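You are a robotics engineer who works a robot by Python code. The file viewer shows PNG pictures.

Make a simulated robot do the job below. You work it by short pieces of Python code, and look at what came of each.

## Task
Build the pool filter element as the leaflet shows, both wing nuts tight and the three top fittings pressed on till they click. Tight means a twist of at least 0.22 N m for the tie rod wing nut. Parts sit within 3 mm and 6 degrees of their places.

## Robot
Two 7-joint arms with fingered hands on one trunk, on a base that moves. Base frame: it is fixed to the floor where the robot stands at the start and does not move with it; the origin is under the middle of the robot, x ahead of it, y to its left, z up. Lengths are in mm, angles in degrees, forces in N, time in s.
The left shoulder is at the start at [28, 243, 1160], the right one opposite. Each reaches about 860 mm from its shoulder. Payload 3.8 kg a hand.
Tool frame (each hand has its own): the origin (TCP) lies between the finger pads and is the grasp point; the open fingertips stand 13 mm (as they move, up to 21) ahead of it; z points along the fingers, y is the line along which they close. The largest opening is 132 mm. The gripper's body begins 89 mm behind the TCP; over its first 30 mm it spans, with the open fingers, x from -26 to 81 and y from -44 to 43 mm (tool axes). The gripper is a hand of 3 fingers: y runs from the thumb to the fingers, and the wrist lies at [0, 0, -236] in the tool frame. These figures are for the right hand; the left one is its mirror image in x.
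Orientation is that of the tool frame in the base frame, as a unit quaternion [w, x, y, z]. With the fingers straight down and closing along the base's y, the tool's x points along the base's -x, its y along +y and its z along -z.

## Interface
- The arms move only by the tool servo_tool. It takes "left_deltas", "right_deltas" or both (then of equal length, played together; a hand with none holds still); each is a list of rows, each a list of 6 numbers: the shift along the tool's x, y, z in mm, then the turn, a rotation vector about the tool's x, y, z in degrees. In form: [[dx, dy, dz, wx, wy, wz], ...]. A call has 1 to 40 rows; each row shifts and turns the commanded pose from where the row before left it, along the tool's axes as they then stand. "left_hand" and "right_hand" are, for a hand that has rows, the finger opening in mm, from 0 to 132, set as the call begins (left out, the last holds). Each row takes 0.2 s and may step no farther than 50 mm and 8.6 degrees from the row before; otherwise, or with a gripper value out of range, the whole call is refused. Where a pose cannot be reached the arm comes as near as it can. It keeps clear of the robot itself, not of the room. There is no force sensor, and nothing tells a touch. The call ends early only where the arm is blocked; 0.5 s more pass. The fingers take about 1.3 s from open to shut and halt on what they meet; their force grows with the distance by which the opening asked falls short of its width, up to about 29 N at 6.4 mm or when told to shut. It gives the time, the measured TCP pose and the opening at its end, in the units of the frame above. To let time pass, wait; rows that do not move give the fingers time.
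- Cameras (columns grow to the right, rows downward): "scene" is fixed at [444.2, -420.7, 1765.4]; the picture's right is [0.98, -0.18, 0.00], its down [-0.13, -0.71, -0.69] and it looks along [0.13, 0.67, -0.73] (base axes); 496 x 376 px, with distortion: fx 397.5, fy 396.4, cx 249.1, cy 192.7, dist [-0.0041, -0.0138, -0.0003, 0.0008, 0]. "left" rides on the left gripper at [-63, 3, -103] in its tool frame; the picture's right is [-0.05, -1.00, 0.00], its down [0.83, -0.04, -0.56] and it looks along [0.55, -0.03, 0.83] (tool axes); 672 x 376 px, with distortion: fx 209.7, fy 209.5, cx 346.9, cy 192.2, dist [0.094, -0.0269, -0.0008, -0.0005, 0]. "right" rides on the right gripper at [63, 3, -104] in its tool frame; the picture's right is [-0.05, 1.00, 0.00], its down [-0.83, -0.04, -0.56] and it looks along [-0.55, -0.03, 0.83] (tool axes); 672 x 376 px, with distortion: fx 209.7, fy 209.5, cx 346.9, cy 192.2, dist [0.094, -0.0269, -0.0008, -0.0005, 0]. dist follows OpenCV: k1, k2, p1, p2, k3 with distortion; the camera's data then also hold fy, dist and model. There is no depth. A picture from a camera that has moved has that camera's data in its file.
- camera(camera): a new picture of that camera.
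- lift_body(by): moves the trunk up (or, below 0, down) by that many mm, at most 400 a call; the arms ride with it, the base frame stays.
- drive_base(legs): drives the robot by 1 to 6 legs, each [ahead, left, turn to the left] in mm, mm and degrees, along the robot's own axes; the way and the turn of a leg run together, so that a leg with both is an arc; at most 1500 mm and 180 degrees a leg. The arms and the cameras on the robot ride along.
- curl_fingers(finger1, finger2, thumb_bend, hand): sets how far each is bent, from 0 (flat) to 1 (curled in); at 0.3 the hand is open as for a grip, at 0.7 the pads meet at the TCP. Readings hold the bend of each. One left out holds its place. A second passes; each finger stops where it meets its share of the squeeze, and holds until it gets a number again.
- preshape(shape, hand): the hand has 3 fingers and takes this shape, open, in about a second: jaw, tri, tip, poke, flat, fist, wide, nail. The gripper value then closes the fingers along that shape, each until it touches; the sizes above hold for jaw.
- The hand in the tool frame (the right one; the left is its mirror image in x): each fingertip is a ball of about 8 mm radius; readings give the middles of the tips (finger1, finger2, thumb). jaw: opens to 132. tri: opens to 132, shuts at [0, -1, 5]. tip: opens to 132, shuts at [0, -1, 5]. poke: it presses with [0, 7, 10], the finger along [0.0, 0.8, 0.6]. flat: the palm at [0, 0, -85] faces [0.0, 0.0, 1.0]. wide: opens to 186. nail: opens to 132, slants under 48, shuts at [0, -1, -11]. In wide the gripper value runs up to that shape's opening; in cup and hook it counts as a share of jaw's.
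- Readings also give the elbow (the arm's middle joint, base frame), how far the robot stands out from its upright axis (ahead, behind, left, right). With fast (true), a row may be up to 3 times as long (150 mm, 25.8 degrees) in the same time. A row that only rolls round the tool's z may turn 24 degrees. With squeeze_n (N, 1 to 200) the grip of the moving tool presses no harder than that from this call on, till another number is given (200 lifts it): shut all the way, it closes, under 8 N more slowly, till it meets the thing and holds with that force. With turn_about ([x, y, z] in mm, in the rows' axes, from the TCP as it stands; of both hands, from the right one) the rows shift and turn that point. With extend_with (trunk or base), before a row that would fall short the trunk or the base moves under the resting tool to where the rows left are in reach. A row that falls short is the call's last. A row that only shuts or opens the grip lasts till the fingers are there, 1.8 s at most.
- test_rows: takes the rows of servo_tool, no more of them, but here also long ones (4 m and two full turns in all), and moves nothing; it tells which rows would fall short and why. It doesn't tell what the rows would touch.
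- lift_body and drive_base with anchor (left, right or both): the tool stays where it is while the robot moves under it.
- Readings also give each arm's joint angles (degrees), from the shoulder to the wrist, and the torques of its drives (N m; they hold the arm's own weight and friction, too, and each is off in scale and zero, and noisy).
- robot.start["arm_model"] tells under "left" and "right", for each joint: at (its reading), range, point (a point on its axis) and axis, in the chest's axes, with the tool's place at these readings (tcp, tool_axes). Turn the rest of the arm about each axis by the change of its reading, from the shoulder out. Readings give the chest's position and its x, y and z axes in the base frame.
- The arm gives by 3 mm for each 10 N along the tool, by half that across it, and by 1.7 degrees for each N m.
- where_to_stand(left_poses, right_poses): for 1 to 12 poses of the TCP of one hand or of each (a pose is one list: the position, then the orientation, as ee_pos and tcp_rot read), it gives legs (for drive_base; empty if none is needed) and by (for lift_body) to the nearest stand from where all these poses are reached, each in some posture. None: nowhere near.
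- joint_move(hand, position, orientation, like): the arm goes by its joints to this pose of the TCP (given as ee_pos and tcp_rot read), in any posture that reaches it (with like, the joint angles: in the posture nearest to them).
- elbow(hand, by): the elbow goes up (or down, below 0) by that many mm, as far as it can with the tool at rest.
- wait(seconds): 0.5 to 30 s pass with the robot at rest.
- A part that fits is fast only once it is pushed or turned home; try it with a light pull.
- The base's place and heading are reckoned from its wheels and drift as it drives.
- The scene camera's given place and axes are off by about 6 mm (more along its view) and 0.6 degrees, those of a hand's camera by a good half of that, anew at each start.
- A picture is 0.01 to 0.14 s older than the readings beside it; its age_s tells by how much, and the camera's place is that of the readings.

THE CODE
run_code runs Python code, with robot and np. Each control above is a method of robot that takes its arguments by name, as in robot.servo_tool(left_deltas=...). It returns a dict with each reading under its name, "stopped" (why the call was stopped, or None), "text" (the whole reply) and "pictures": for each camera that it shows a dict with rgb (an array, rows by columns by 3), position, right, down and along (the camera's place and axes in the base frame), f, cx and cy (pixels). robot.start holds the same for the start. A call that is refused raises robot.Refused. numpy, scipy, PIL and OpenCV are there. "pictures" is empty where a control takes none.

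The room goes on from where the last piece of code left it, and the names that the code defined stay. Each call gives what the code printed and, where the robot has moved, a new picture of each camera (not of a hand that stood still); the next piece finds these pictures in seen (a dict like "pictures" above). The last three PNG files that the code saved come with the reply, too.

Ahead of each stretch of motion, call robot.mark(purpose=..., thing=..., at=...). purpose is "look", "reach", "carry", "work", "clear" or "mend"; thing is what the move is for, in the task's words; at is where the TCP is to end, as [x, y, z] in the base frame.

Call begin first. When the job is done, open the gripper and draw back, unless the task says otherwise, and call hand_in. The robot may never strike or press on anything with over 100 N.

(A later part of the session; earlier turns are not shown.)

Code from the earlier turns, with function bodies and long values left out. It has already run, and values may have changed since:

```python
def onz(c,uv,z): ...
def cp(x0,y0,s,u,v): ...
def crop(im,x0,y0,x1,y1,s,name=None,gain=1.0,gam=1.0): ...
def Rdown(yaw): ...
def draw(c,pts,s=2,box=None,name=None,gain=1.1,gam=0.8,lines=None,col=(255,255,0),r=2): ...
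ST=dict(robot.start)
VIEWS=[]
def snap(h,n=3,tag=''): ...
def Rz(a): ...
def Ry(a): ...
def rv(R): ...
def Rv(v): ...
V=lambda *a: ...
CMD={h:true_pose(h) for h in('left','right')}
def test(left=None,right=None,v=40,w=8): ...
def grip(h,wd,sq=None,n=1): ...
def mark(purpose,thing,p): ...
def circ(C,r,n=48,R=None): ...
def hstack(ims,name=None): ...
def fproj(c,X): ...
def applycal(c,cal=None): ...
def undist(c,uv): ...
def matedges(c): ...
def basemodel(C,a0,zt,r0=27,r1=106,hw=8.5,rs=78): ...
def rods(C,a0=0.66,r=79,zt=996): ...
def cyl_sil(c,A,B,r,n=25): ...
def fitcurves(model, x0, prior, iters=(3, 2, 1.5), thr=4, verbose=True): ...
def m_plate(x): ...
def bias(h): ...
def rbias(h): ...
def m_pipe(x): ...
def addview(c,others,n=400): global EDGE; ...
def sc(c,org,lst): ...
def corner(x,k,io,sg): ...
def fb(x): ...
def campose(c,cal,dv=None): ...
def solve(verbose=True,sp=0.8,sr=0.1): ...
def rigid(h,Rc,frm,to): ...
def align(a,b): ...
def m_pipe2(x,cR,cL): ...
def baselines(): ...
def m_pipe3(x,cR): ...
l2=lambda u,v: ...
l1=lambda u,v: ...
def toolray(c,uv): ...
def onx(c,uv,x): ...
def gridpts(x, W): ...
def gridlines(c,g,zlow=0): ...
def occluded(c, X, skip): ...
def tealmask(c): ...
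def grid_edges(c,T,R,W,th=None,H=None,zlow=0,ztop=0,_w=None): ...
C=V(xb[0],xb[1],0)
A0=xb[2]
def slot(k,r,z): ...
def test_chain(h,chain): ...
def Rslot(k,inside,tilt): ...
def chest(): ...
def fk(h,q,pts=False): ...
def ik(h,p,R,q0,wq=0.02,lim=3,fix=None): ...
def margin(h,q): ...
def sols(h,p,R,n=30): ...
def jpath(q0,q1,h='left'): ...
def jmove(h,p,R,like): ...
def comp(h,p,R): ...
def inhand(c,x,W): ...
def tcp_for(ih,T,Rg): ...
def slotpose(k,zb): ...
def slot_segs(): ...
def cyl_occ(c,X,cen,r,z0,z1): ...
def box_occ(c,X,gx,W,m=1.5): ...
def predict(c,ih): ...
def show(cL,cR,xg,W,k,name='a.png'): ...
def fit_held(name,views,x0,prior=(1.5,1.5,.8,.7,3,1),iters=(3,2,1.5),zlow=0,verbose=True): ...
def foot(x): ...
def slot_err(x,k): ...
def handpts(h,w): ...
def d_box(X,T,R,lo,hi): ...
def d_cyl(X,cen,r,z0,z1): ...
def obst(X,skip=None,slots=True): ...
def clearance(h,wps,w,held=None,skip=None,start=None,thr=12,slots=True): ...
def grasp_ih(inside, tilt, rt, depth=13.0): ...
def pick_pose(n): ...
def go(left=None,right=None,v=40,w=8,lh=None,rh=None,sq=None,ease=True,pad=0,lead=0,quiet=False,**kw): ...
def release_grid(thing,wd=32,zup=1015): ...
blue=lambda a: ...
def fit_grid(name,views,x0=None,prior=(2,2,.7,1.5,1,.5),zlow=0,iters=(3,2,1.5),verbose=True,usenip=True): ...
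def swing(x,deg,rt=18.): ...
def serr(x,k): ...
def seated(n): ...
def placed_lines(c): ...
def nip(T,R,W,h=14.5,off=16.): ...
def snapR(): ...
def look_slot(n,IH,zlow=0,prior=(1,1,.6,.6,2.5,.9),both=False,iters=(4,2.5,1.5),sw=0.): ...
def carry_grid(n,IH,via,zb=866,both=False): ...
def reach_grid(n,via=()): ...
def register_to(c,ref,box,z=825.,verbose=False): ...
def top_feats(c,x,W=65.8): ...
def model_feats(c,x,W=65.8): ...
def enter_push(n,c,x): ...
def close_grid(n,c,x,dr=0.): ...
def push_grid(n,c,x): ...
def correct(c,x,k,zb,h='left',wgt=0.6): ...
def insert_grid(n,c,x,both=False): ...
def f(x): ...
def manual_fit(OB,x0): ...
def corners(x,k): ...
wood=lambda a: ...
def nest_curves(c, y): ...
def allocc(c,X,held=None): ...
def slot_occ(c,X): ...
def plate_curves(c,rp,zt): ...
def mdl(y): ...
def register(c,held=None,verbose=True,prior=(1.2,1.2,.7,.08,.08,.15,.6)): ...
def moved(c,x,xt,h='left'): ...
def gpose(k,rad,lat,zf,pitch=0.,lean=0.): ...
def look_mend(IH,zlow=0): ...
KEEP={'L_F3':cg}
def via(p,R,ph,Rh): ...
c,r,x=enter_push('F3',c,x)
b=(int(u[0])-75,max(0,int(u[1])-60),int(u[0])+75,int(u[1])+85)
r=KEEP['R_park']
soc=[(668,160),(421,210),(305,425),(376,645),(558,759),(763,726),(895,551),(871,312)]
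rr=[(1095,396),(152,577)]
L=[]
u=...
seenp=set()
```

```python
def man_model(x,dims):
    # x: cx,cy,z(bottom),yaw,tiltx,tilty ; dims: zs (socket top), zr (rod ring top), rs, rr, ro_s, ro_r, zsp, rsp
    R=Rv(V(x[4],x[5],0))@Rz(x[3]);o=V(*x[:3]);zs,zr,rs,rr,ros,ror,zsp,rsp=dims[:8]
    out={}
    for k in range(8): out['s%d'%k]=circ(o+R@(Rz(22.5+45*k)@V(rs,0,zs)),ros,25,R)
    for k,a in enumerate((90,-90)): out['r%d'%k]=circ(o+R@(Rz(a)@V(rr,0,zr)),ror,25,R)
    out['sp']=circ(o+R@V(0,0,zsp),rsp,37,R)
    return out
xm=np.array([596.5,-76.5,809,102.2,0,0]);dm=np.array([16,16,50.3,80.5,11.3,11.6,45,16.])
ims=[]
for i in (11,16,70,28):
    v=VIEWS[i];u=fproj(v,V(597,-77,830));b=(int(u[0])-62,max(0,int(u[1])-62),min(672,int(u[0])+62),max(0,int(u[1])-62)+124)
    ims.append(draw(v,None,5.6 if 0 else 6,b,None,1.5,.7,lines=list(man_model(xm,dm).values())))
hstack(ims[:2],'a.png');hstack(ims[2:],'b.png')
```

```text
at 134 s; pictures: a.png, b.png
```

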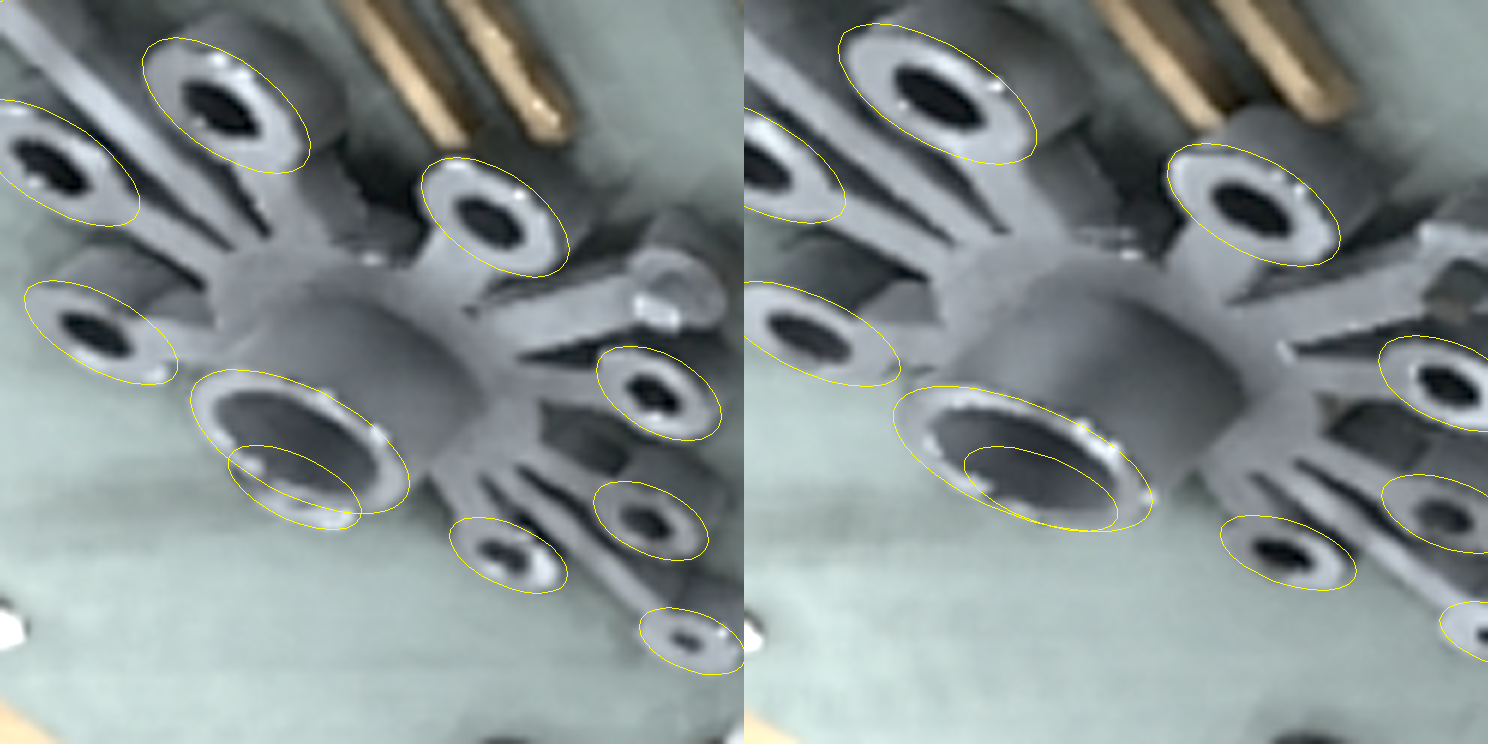

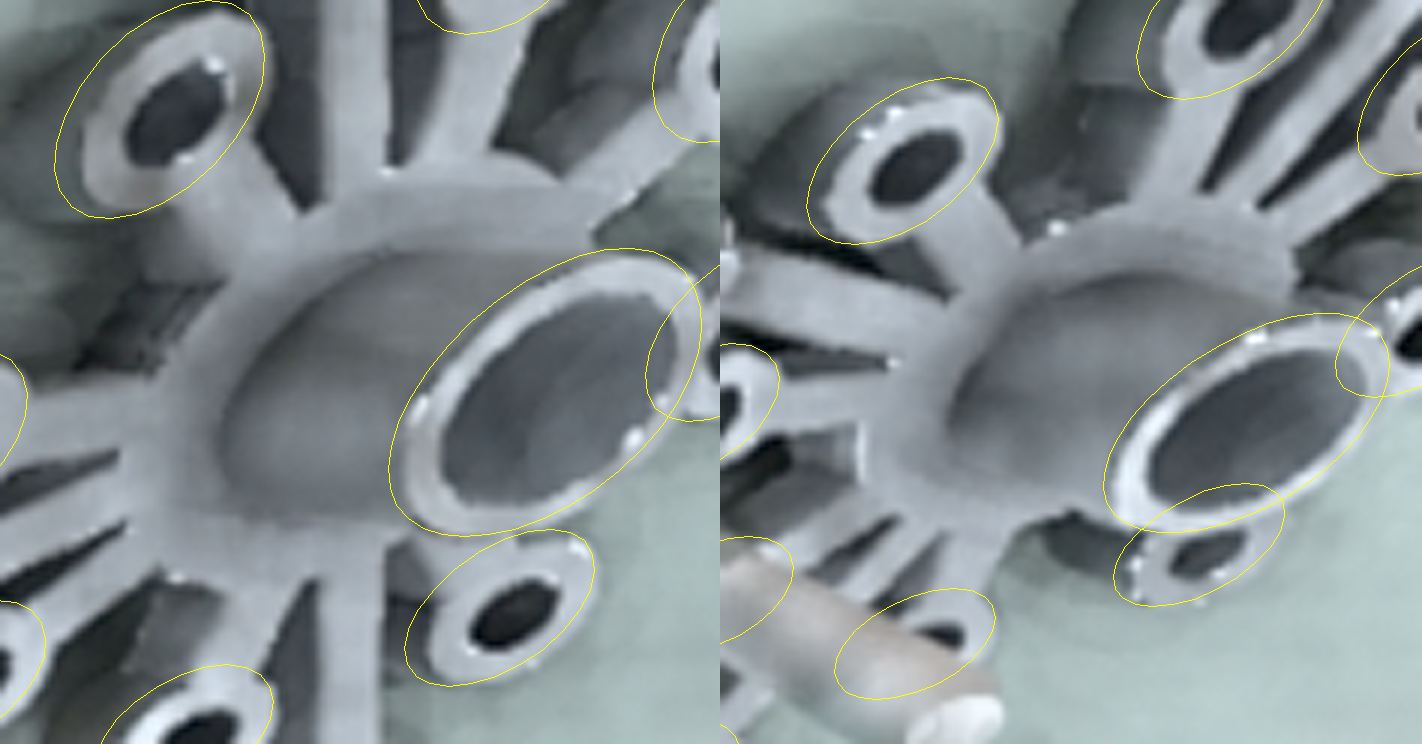

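```python
def man_curves(x,d):
    R=Rv(V(x[4],x[5],0))@Rz(x[3]);o=V(*x[:3]);out={}
    for k in range(8):
        p=o+R@(Rz(22.5+45*k)@V(d['rs'],0,d['zs']));out['s%d'%k]=circ(p,d['ros'],33,R);out['h%d'%k]=circ(p,d['rhs'],21,R)
    for k,a in enumerate((90,-90)):
        p=o+R@(Rz(a)@V(d['rr'],0,d['zr']));out['r%d'%k]=circ(p,d['ror'],33,R);out['q%d'%k]=circ(p,d['rhr'],17,R)
    out['sp']=circ(o+R@V(0,0,d['zsp']),d['rsp'],49,R);out['si']=circ(o+R@V(0,0,d['zsp']),d['rsi'],49,R)
    return out
DM=dict(zs=18,zr=18,rs=50,rr=80,ros=10.5,rhs=5.3,ror=11,rhr=3.8,zsp=45.5,rsp=15.5,rsi=12)
keys=list(DM);vs=[KEEP['R_park']]+[VIEWS[i] for i in (11,14,16,26,28,68,70)]
def spig_occ(c,X,x,d):
    # hidden behind the spigot?
    R=Rv(V(x[4],x[5],0))@Rz(x[3]);o=V(*x[:3]);P=(X-o)@R;c0=(c['position']-o)@R;t=np.linspace(0.004,.35,90)
    Q=P[:,None]+t[None,:,None]*(c0-P)[:,None]
    return ((np.hypot(Q[...,0],Q[...,1])<d['rsp']+2)&(Q[...,2]<d['zsp']+1)).any(1)
x0=np.r_[596.5,-76.8,102.2,[DM[k] for k in keys],np.zeros(2*(len(vs)-1))]
MK=[tealmask(v) for v in vs];occ={}
def model(y):
    d=dict(zip(keys,y[3:3+len(keys)]));out=[]
    for j,v in enumerate(vs):
        s=np.zeros(2) if j==0 else y[3+len(keys)+2*(j-1):][:2]
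        x=np.r_[y[0]+s[0],y[1]+s[1],809,y[2],0,0]
        for n,X in man_curves(x,d).items():
            if (j,n) not in occ: occ[j,n]=np.ones(len(X),bool) if n in('sp','si') else ~spig_occ(v,X,x,d)
            out.append((v,X,dict(mask=MK[j],keep=occ[j,n],tang=.6,thr=8,sign=(1 if n[0] in 'hq' or n=='si' else -1)*SG[j])))
    return out
# sign of normal: outward?
SG=[]
for v in vs:
    X=circ(V(596,-77,827),10,33);U=fproj(v,X);T=np.gradient(U,axis=0);N=np.c_[T[:,1],-T[:,0]];SG.append(1 if ((U-U.mean(0))*N).sum()>0 else -1)
y=fitcurves(model,x0,np.r_[2,2,1,np.ones(len(keys))*2,np.ones(2*(len(vs)-1))*1.2],iters=(2.5,1.5,1.5),verbose=False)
print(np.round(y[:3],2),dict(zip(keys,np.round(y[3:3+len(keys)],2))),np.round(y[3+len(keys):],1))
DM=dict(zip(keys,y[3:3+len(keys)]));XM=np.r_[y[0],y[1],809,y[2],0,0]
draw(vs[0],None,8,(264,65,414,185),'a.png',1.4,.7,lines=list(man_curves(XM,DM).values()));
```

```text
[596.4 -76.8 102.1] {'zs': np.float64(16.78), 'zr': np.float64(16.7), 'rs': np.float64(50.09), 'rr': np.float64(80.23), 'ros': np.float64(10.25), 'rhs': np.float64(5.3), 'ror': np.float64(10.67), 'rhr': np.float64(3.61), 'zsp': np.float64(45.02), 'rsp': np.float64(15.65), 'rsi': np.float64(11.98)} [-0.2 -0.3  0.   0.5 -0.1  0.3  0.4 -0.8  0.2 -1.2 -1.   0.4 -0.9 -1.1]
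at 134 s; pictures: a.png
```

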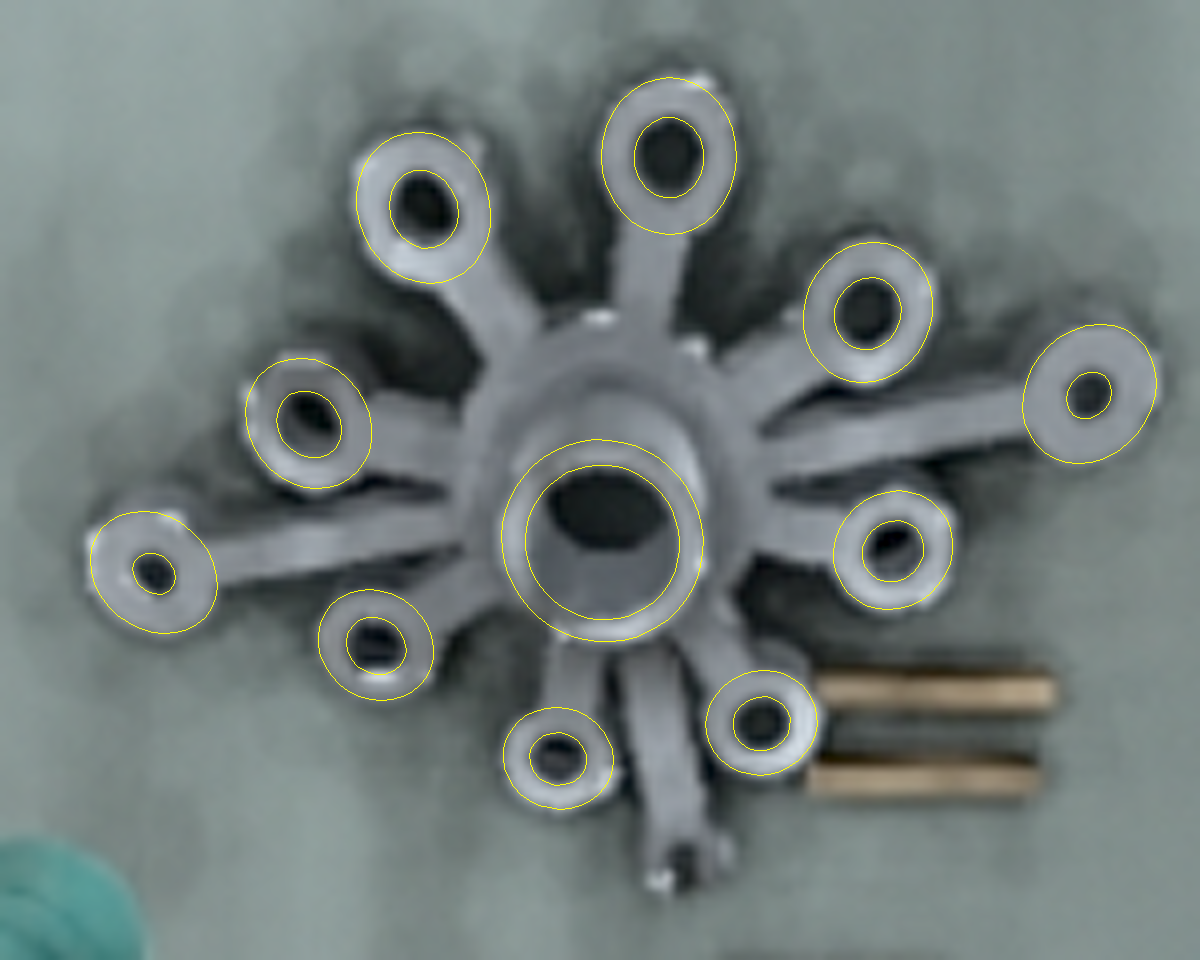

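```python
print([ (j['range']) for j in robot.start['arm_model']['left']['joints']] if 'joints' in robot.start['arm_model']['left'] else robot.start['arm_model']['left'].keys())
p,R=CMD['left']
Rp=Rz(88)@Ry(28)@Rdown(0);pp=V(C[0],C[1],0)+Rz(88)@V(165,0,0)+V(0,0,1000)
LW=[(V(p[0],p[1],1045),R,25),(V(535,245,1050),Rz(82)@Ry(15)@Rdown(0),40),(pp,Rp)]
clearance('left',LW,22,thr=25)
test(left=LW)
PM=V(XM[0],XM[1],843.);RM=Rdown(XM[3]);PM=PM-RM[:,1]*2
test(right=[(PM,RM),(V(PM[0],PM[1],1050),Rdown(70),60),(V(C[0],C[1],1050),Rdown(A0)),(V(C[0],C[1],993),Rdown(A0))])
```

```text
dict_keys(['at', 'range', 'point', 'axis', 'slides', 'tcp', 'tool_axes'])
clear: {'hand-rodR': 2.4, 'hand-F3': 4.4, 'hand-narrow': 21.6, 'hand-N3': 23.3}
11 rows: every row is in reach
left fingertips at the last pose, as now bent (base frame): [[414.0, 487.0, 990.0], [419.0, 467.0, 1001.0], [437.0, 483.0, 996.0]]
20 rows: right hand would fall short: row 12, 13, 14, 15, 16, 17, 18, 19 (row 12: the arm would meet the other arm; short by 14.0 mm and 4.0 degrees; the last pose is in reach with the trunk moved by -300.0 mm; with extend_with the robot looks for a place from which the rows are in reach)
right fingertips at the last pose, as now bent (base frame): [[447.0, 365.0, 989.0], [469.0, 372.0, 989.0], [488.0, 276.0, 990.0]]
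at 134 s; pictures: scene
```

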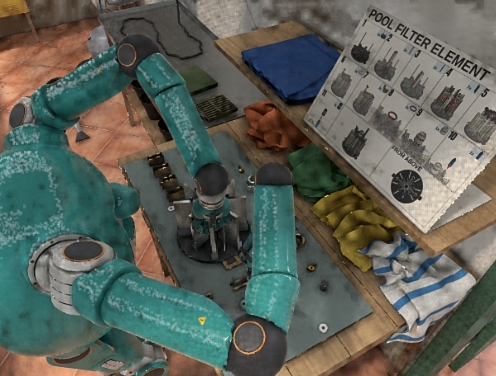

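```python
p,R=CMD['left'];mark('clear','grid',pp)
go(left=[(V(p[0]-1,p[1],1025),R)],lh=20,lead=2,v=35,quiet=True)
go(left=[(V(525,150,1055),Rz(74)@Ry(0)@Rdown(0),35),(V(545,270,1040),Rz(84)@Ry(20)@Rdown(0),35),(pp,Rp)],lh=110,v=45)
cL=applycal(snap('left'));KEEP['L_park0']=cL
mark('reach','manifold',PM)
bR=bias('right');print(bR)
go(right=[(V(PM[0],PM[1],900)-bR,RM,30),(PM-bR,RM)],rh=56,v=35)
cR=applycal(snap('right'));KEEP['R_man0']=cR
draw(cR,None,2,None,'a.png',1.3,.75,lines=list(man_curves(XM,DM).values()));
```

```text
left t=138.4 at [552.6 330.8 999.8] err [-0.7  0.4 -0.2] rot [-0.09, -0.08, 0.14] read- [-0.5 -1.2  0.2] w 109.5 tips [[-12.0, 63.5, 3.9], [12.1, 61.6, 5.6], [0.2, -64.3, 4.0]]
    j [130.1, 86.0, -122.1, 124.5, -50.8, 46.1, 37.3] tq [10.14, -1.5, 4.25, -1.6, 0.2, -0.16, 0.09] chest [ 177.5  156.  1166.5]
[ 0.4 -3.   0.3]
right t=140.0 at [597.8 -75.7 843.3] err [-0.2 -2.3  0.6] rot [0.08, -0.0, -0.01] read- [ 1.9  0.8 -1.8] w 55.4 tips [[12.1, 36.5, 4.8], [-12.1, 35.9, 5.0], [-0.1, -37.1, 3.5]]
    j [68.8, 66.4, -64.1, 113.1, 78.5, -83.0, -130.6] tq [9.97, 6.39, 5.75, 0.03, -0.13, 0.13, -0.03] chest [ 177.3  155.9 1166.5]
at 140 s; pictures: scene, right, left, a.png
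```

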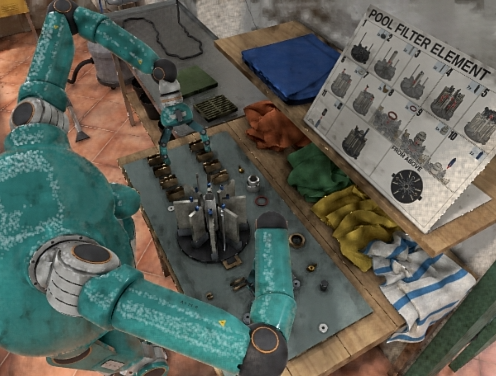

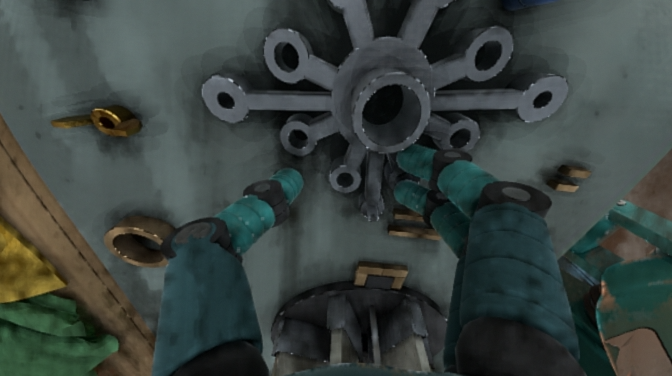

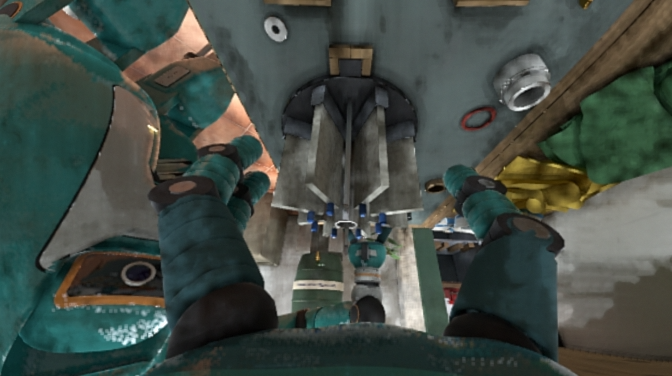

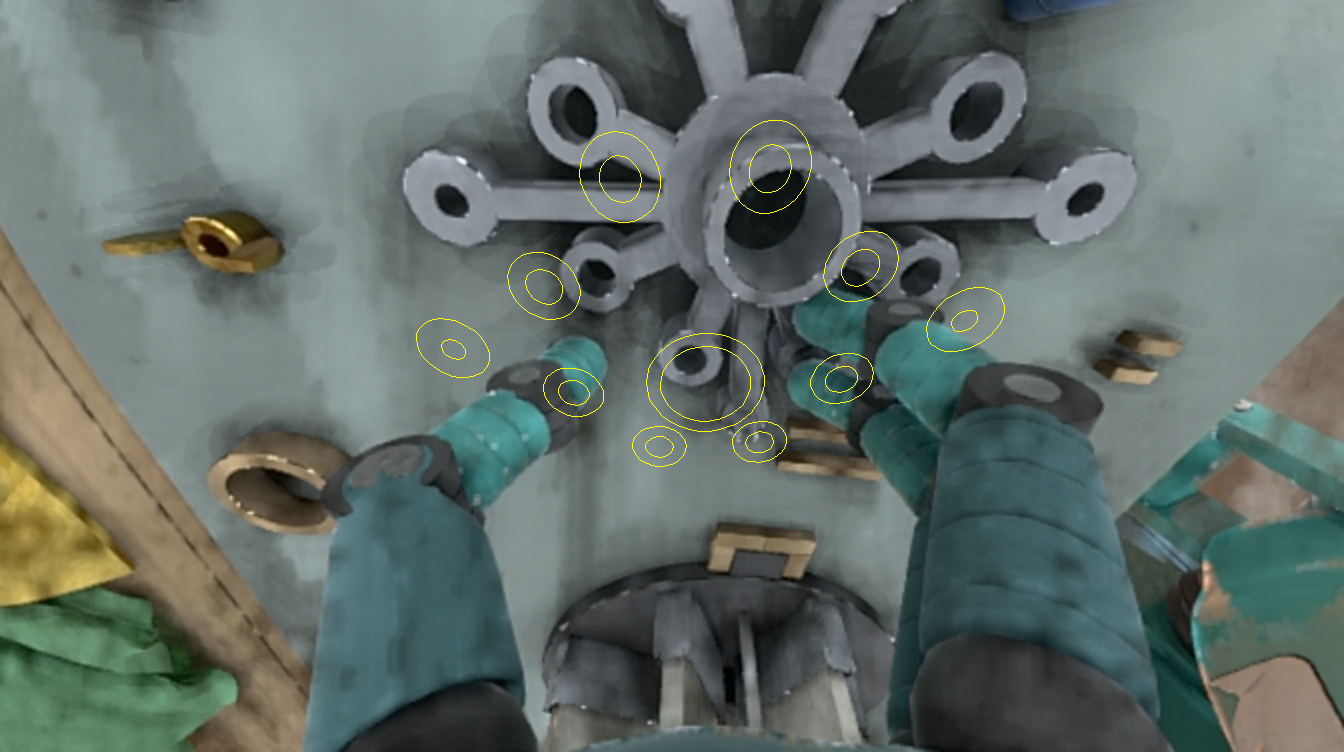

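```python
print(cR['position'],cR['tool'],cR.get('age_s'),CMD['right'],PM)
r2=applycal(snap('right'))
pts=np.array([[749.5,17,825],[735.2,-82.7,815],[536.6,-169,820],[452,-85,815],[538,-25,815],[597,-77,854]])
draw(r2,pts,2,None,'a.png',1.3,.75,lines=baselines(),r=4)
s=applycal(snap('scene'));u=fproj(s,V(597,-77,825));print(u)
draw(s,pts,6,(int(u[0])-90,int(u[1])-70,int(u[0])+90,int(u[1])+70),'b.png',1.3,.75,lines=list(man_curves(XM,DM).values()));
```

```text
[ 609.  -138.2  947. ] (array([597.8, -75.7, 843.3]), array([[ 0.2, -1. ,  0. ],
       [-1. , -0.2,  0. ],
       [-0. , -0. , -1. ]])) 0.047 (array([598. , -73.3, 842.7]), array([[ 0.2, -1. ,  0. ],
       [-1. , -0.2,  0. ],
       [ 0. ,  0. , -1. ]])) [598.4 -76.4 843. ]
[267.  285.6]
at 140 s; pictures: a.png, b.png
```

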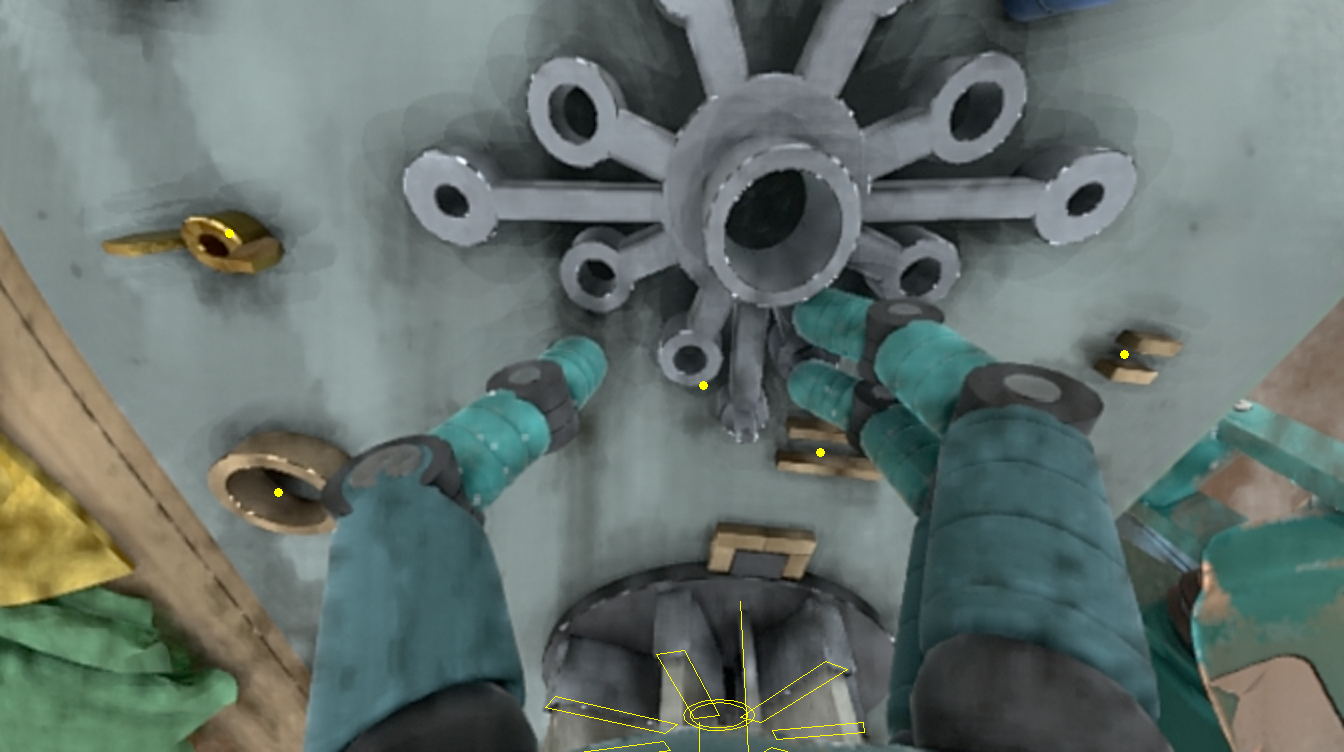

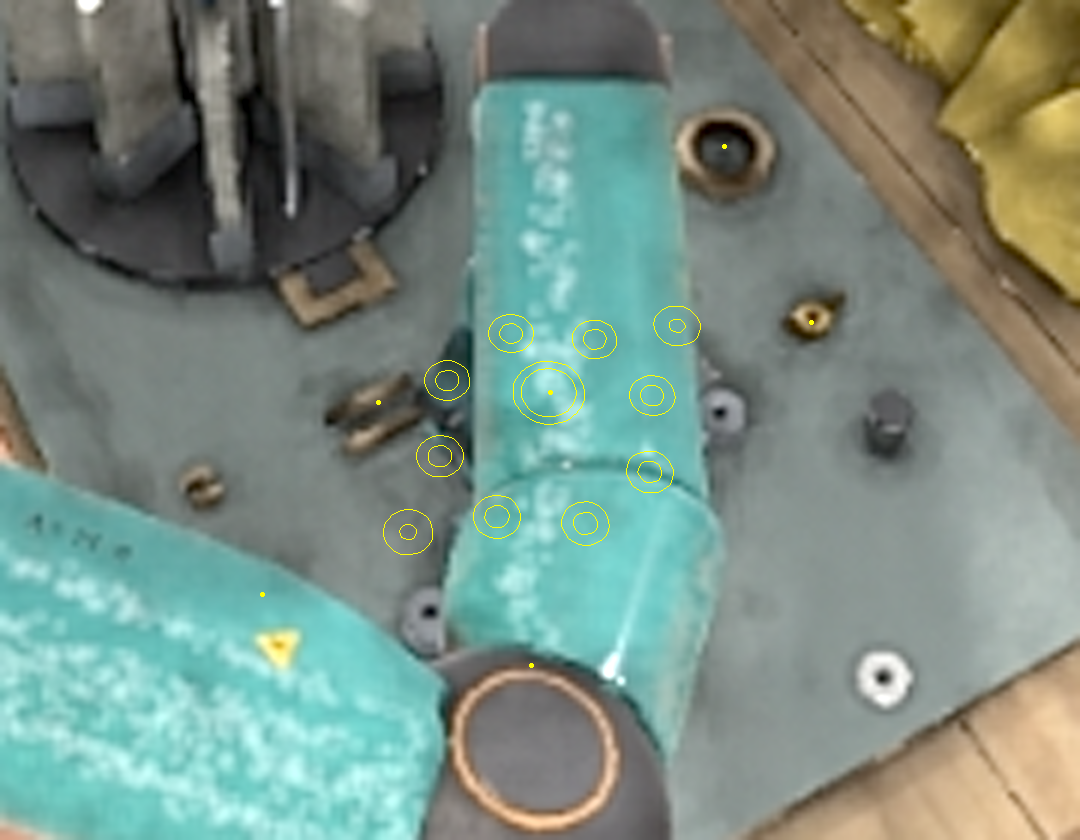

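```python
z=809+DM['zr']
Q=np.array([onz(r2,V(u/2-.25,v/2-.25),z) for u,v in ((450,200),(1086,198))]);print(Q,Q.mean(0),np.linalg.norm(Q[0]-Q[1])/2,np.degrees(np.arctan2(*(Q[0]-Q[1])[[1,0]])))
print(onz(r2,V(783/2,225/2),854))
def fit_man(views,x0,prior=(3,3,1,2,1,1),iters=(3,2,1.5),verbose=True,skip=()):
    MK=[tealmask(v) for v in views];occ={}
    def model(x):
        out=[]
        for j,v in enumerate(views):
            cs=man_curves(x,DM);U=fproj(v,cs['sp']);T=np.gradient(U,axis=0);N=np.c_[T[:,1],-T[:,0]];sg=1 if ((U-U.mean(0))*N).sum()>0 else -1
            for n,X in cs.items():
                if n in skip: continue
                if (j,n) not in occ: occ[j,n]=np.ones(len(X),bool) if n in('sp','si') else ~spig_occ(v,X,x,DM)
                out.append((v,X,dict(mask=MK[j],keep=occ[j,n],tang=.8,thr=4,sign=(1 if n[0] in 'hq' or n=='si' else -1)*sg)))
        return out
    x=fitcurves(model,x0,prior,iters=iters,verbose=False)
    if verbose: print('manifold',np.round(x,2).tolist())
    return x
m=Q.mean(0);x=fit_man([r2],np.r_[m[0],m[1],809,90+np.degrees(np.arctan2(*(Q[0]-Q[1])[[1,0]])),0,0],prior=(3,3,3,2,3,3),iters=(5,3,2))
draw(r2,None,2,None,'a.png',1.3,.75,lines=list(man_curves(x,DM).values())+[circ(V(536.6,-169,809),8),circ(V(536.6,-169,850),8)]);
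print((V(*x[:3])-r2['tool'][0])@r2['tool'][1]);print(ST['text'])
```

```text
[[ 668.1 -105.7  825.7]
 [ 506.  -129.8  825.7]] [ 587.1 -117.8  825.7] 81.93402488871843 8.445089620450304
[ 587.  -119.4  854. ]
manifold [587.36, -117.77, 811.27, 98.42, 0.06, -0.1]
[39. 19. 32.]
time: 140.0
left_ee_pos: [426.6, 480.8, 1000.3]
left_tcp_rot: [0.145, 0.773, -0.587, 0.192]
left_grip_width: 109.5
left_shape: jaw
left_bend: [0.37, 0.37, 0.37]
left_fingertips: [[-12.0, 63.5, 3.9], [12.1, 61.6, 5.6], [0.2, -64.3, 4.0]]
left_joint angles: [130.2, 85.9, -122.1, 124.5, -50.9, 46.2, 37.6]
left_joint torques: [9.84, -1.37, 4.43, -1.36, 0.28, -0.26, -0.06]
left_elbow: [152.3, 725.8, 1320.7]
right_ee_pos: [594.2, 109.9, 841.5]
right_tcp_rot: [0.0, 0.865, -0.503, -0.001]
right_grip_width: 55.4
right_shape: jaw
right_bend: [0.53, 0.53, 0.53]
right_fingertips: [[12.1, 36.5, 4.8], [-12.1, 35.9, 5.0], [-0.1, -37.1, 3.5]]
right_joint angles: [68.8, 66.4, -64.1, 113.1, 78.5, -83.0, -130.6]
right_joint torques: [9.97, 6.39, 5.75, 0.03, -0.13, 0.13, -0.03]
right_elbow: [507.9, -172.7, 1121.6]
right joints allow a turn about the tool's z of: [310.0, -40.0]
trunk travel left (down, up): [-459.0, 22.0]
robot x, y, heading: [121.0, 203.1, 17.7]
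stands out: [494.0, 280.0, 567.0, 542.0]
chest position: [121.9, 202.2, 1166.5]
chest axes: [[0.9296, 0.2975, -0.2175], [-0.3048, 0.9524, 0.0], [0.2071, 0.0663, 0.9761]]
at 140 s; pictures: a.png
```

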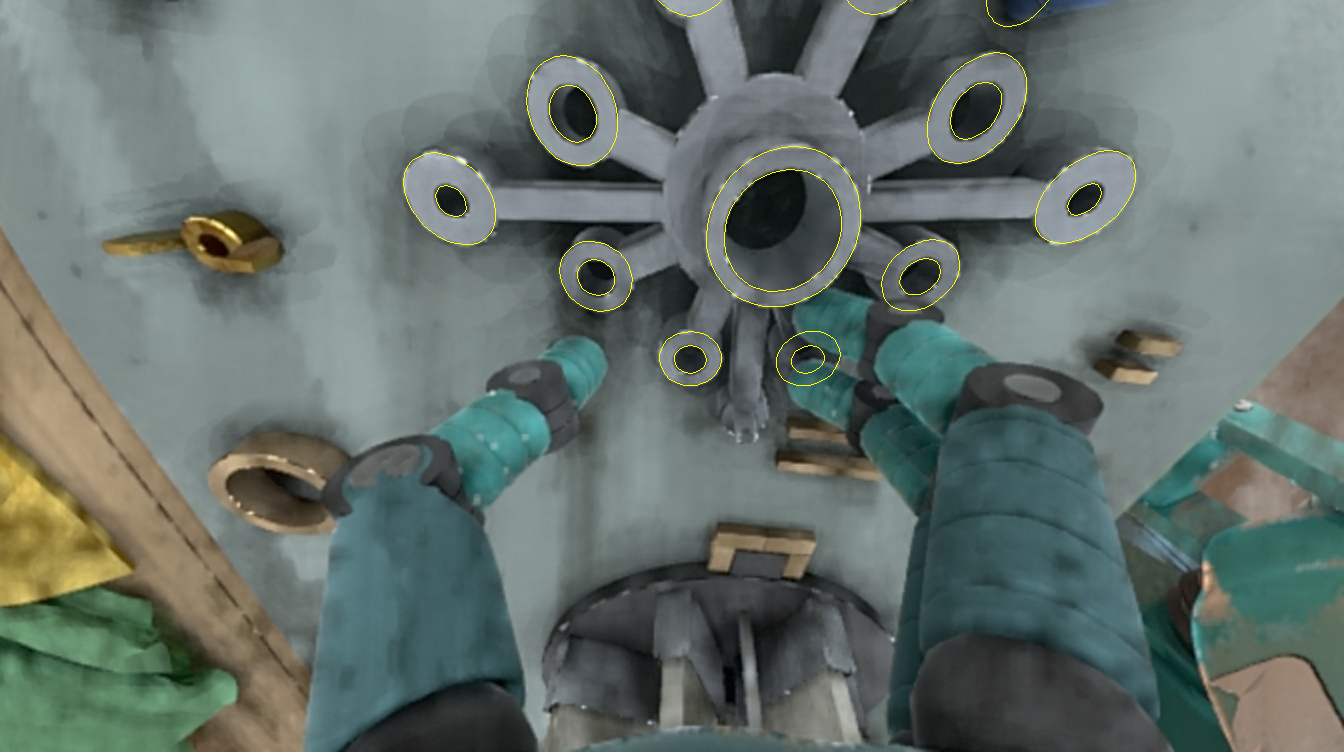

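```python
XM=x.copy();XM[4:]=0
pc,Rc=r2['tool'];RM=Rdown(XM[3]);tgt=V(XM[0],XM[1],XM[2]+34)-RM[:,1]*2
d=tgt-pc;p,R=CMD['right'];Rn=RM@Rc.T@R
mark('mend','manifold',tgt)
go(right=[(p+R[:,1]*15+R[:,0]*10+V(0,0,6),R,10),(p+d,Rn)],rh=62,v=20)
cR=applycal(snap('right'));KEEP['R_man1']=cR
x=fit_man([cR],XM,prior=(3,3,2,2,.5,.5),iters=(4,3,2))
print((V(*x[:3])-cR['tool'][0])@cR['tool'][1])
draw(cR,None,2,None,'a.png',1.3,.75,lines=list(man_curves(x,DM).values()));
```

```text
right t=141.3 at [ 589.4 -117.   845. ] err [-0.2 -1.9  0.4] rot [0.19, -0.02, 0.11] read- [1.  0.9 0.8] w 61.5 tips [[12.5, 37.8, 5.0], [-11.9, 40.1, 5.1], [0.4, -39.9, 3.8]]
    j [67.4, 74.2, -64.0, 115.4, 80.8, -79.7, -131.6] tq [10.34, 7.99, 6.39, 0.16, -0.08, -0.22, 0.04] chest [ 178.5  155.3 1163.7]
manifold [588.2, -117.71, 809.67, 98.42, 0.03, -0.04]
[ 0.5  1.3 35.3]
at 141 s; pictures: scene, right, a.png
```

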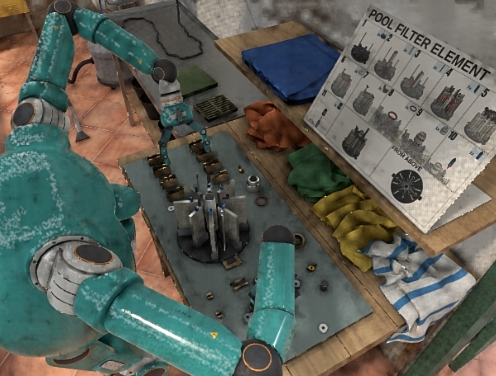

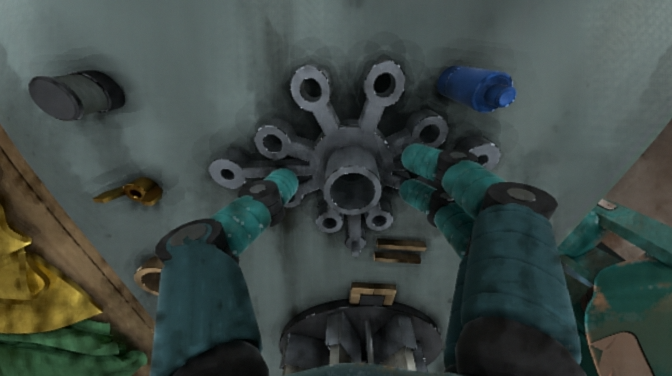

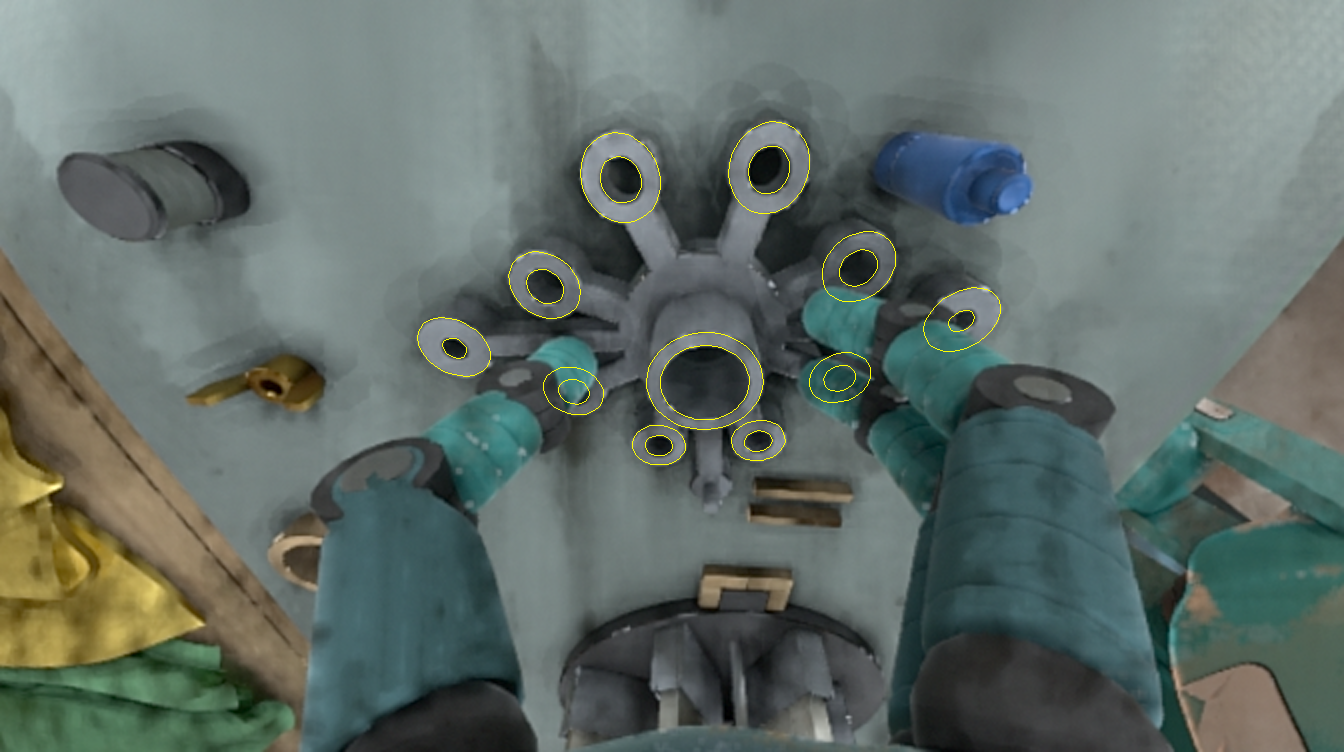

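```python
XM=x.copy()
mark('reach','manifold',CMD['right'][0])
grip('right',0,24)
cR=applycal(snap('right'));KEEP['R_man2']=cR
x=fit_man([cR],XM,prior=(3,3,2,2,2,2),iters=(4,3,2))
def man_ih(c,x):
    pc,Rc=c['tool'];dv=c.get('dv',np.zeros(6));pc=pc+dv[:3];Rc=Rv(dv[3:])@Rc
    return Rc.T@(V(*x[:3])-pc),Rc.T@(Rv(V(x[4],x[5],0))@Rz(x[3]))
IHM=man_ih(cR,x);print(IHM[0],rv(IHM[1]@Rdown(0)))
draw(cR,None,3,(180,40,530,280),'a.png',1.3,.75,lines=list(man_curves(x,DM).values()))
```

```text
right t=143.2 at [ 589.3 -116.9  844.7] err [-0.3 -1.8  0. ] rot [0.13, 0.03, 0.12] read- [1.1 0.9 0.7] w 21.8 tips [[12.0, 20.1, 5.2], [-11.4, 17.9, 4.9], [0.4, -17.1, 2.8]]
    j [67.4, 74.1, -64.0, 115.4, 80.8, -79.8, -131.5] tq [10.1, 7.93, 6.59, -0.1, 0.03, -0.21, -0.01] chest [ 178.7  155.2 1163.6]
manifold [587.19, -118.64, 809.73, 97.86, -0.04, -0.06]
[ 1.4  2.3 34.9] [0.1 0.1 0.7]
at 143 s; pictures: scene, right, a.png
```

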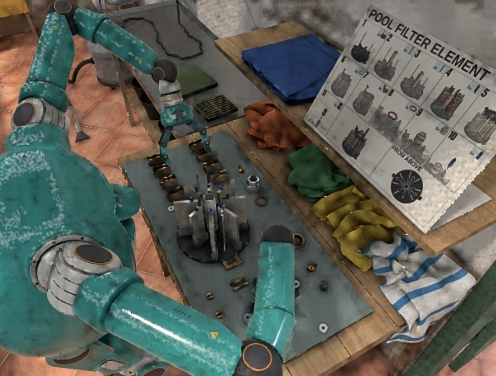

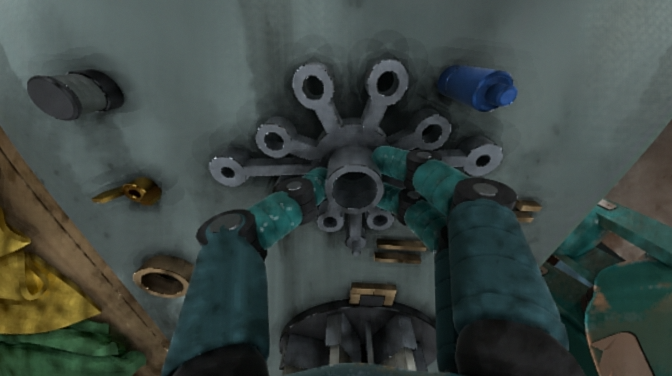

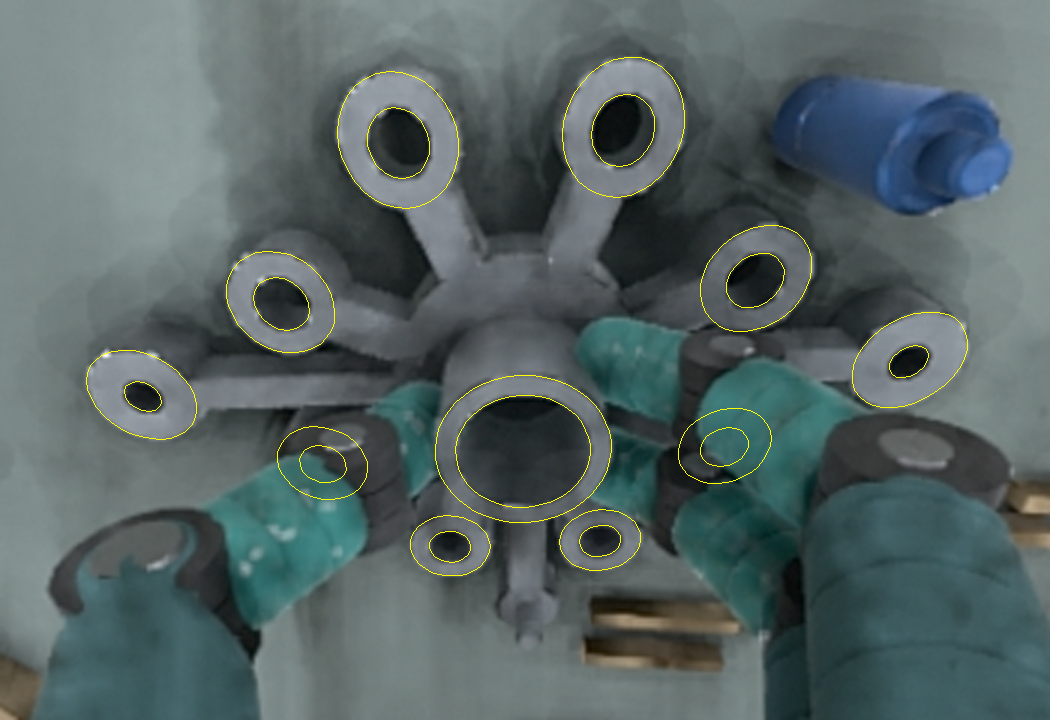

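```python
def tcp_man(IH,o,yaw):
    R=Rz(yaw)@IH[1].T;return o-R@IH[0],R
ph,Rh=tcp_man(IHM,V(C[0],C[1],1003),A0);bR=V(.4,-1.5,.3)
p,R=CMD['right']
W=[(V(p[0],p[1],915),R,25),(V(572,-55,1052),Rdown(55),45),(V(ph[0],ph[1]-20,1052)-bR,Rh,20),(ph-bR,Rh)]
o=test(right=W,v=42)
assert 'every row' in o['text']
mark('carry','manifold',tcp_man(IHM,V(C[0],C[1],959.2),A0)[0])
go(right=W,v=42)
cR=applycal(snap('right'));cL=applycal(snap('left'));KEEP['R_man3']=cR;KEEP['L_man3']=cL
def man_pred(c,IH):
    pc,Rc=c['tool'];dv=c.get('dv',np.zeros(6));pc=pc+dv[:3];Rc=Rv(dv[3:])@Rc
    o=pc+Rc@IH[0];R=Rc@IH[1];yaw=np.degrees(np.arctan2(R[1,0],R[0,0]));t=rv(R@Rz(-yaw));return np.r_[o,yaw+t[2],t[0],t[1]]
x=fit_man([cR],man_pred(cR,IHM),prior=(3,3,3,2,4,4),iters=(5,3,2))
IH2=man_ih(cR,x);print(IH2[0],rv(IH2[1]@Rdown(0)))
draw(cR,None,3,(180,20,530,280),'a.png',1.3,.75,lines=list(man_curves(x,DM).values())+[np.array(r_) for r_ in rods(C,A0)]);
draw(cL,None,6,(260,150,440,290),'b.png',1.3,.75,lines=list(man_curves(x,DM).values()));
```

```text
16 rows: every row is in reach
right fingertips at the last pose, as now bent (base frame): [[456.0, 338.0, 1033.0], [480.0, 343.0, 1033.0], [480.0, 306.0, 1035.0]]
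right t=146.8 at [ 550.1  163.2 1037. ] err [ 1.5 -1.6 -0.6] rot [-0.22, -0.16, -0.13] read- [-0.4  0.9  0.4] w 21.4 tips [[12.0, 20.1, 5.2], [-12.0, 17.3, 5.3], [0.4, -17.1, 2.8]]
    j [108.0, 38.1, -66.9, 106.8, 101.8, -95.7, 1.9] tq [13.56, 5.45, 7.65, -1.61, -0.04, -0.08, -0.04] chest [ 178.7  155.3 1163.5]
manifold [548.26, 164.76, 1002.4, -0.66, -1.41, 0.3]
[ 1.9  1.7 34.6] [1.3 0.6 2. ]
at 147 s; pictures: scene, right, a.png, b.png
```

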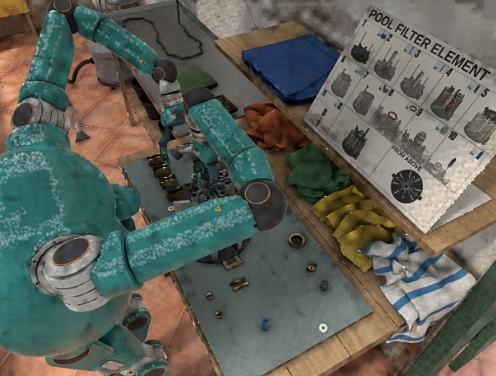

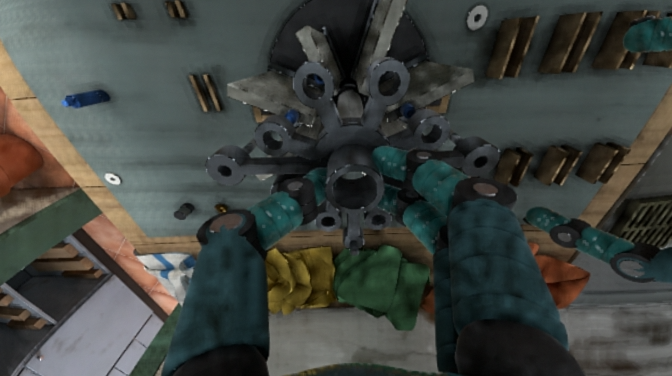

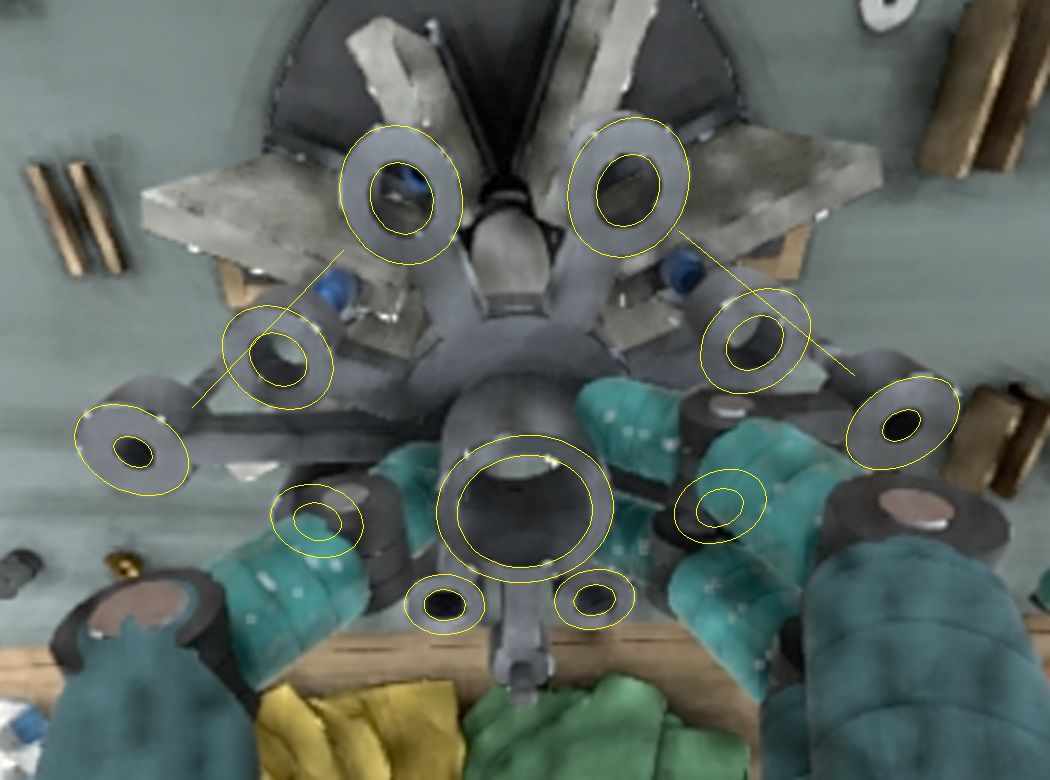

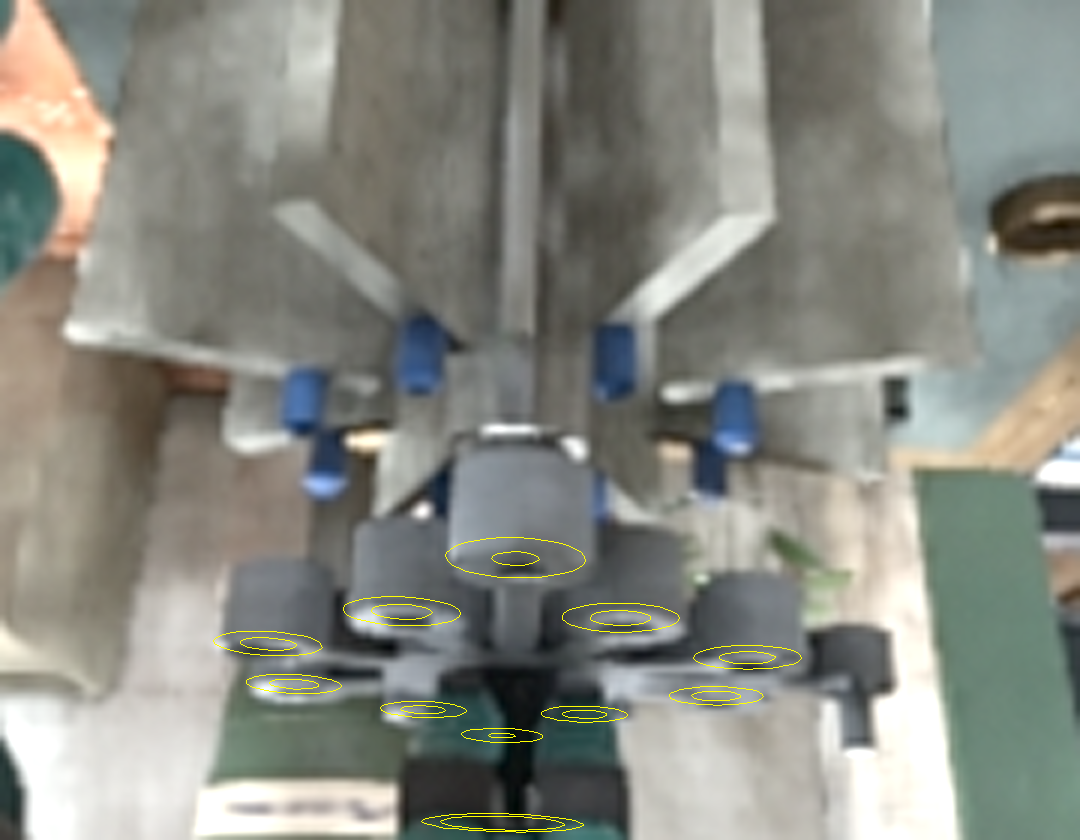

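```python
register(cL,None)
def nipple_lines(c,off=None):
    L=[]
    for k in range(8):
        p=slot(k,50,959.2)
        L+=cyl_sil(c,p,p+V(0,0,11),4.9,5)+[circ(p+V(0,0,14.5),3,13)]
    return L
def rod_lines(c):
    L=[]
    for r_ in rods(C,A0): L+=cyl_sil(c,V(*r_[0][:2],830),V(*r_[0][:2],992),3,30)+[circ(V(*r_[0][:2],995),2,13)]
    return L
draw(cL,None,7,(270,140,440,270),'a.png',1.3,.75,lines=nipple_lines(cL)+rod_lines(cL));
draw(cR,None,5,(210,0,500,190),'b.png',1.5,.7,lines=nipple_lines(cR)+rod_lines(cR)+baselines());
```

```text
reg left dv [-1.71, 2.94, -0.58, 0.05, 0.02, -0.0, 0.0] [(45, 0.33), (50, 0.54)]
at 147 s; pictures: a.png, b.png
```

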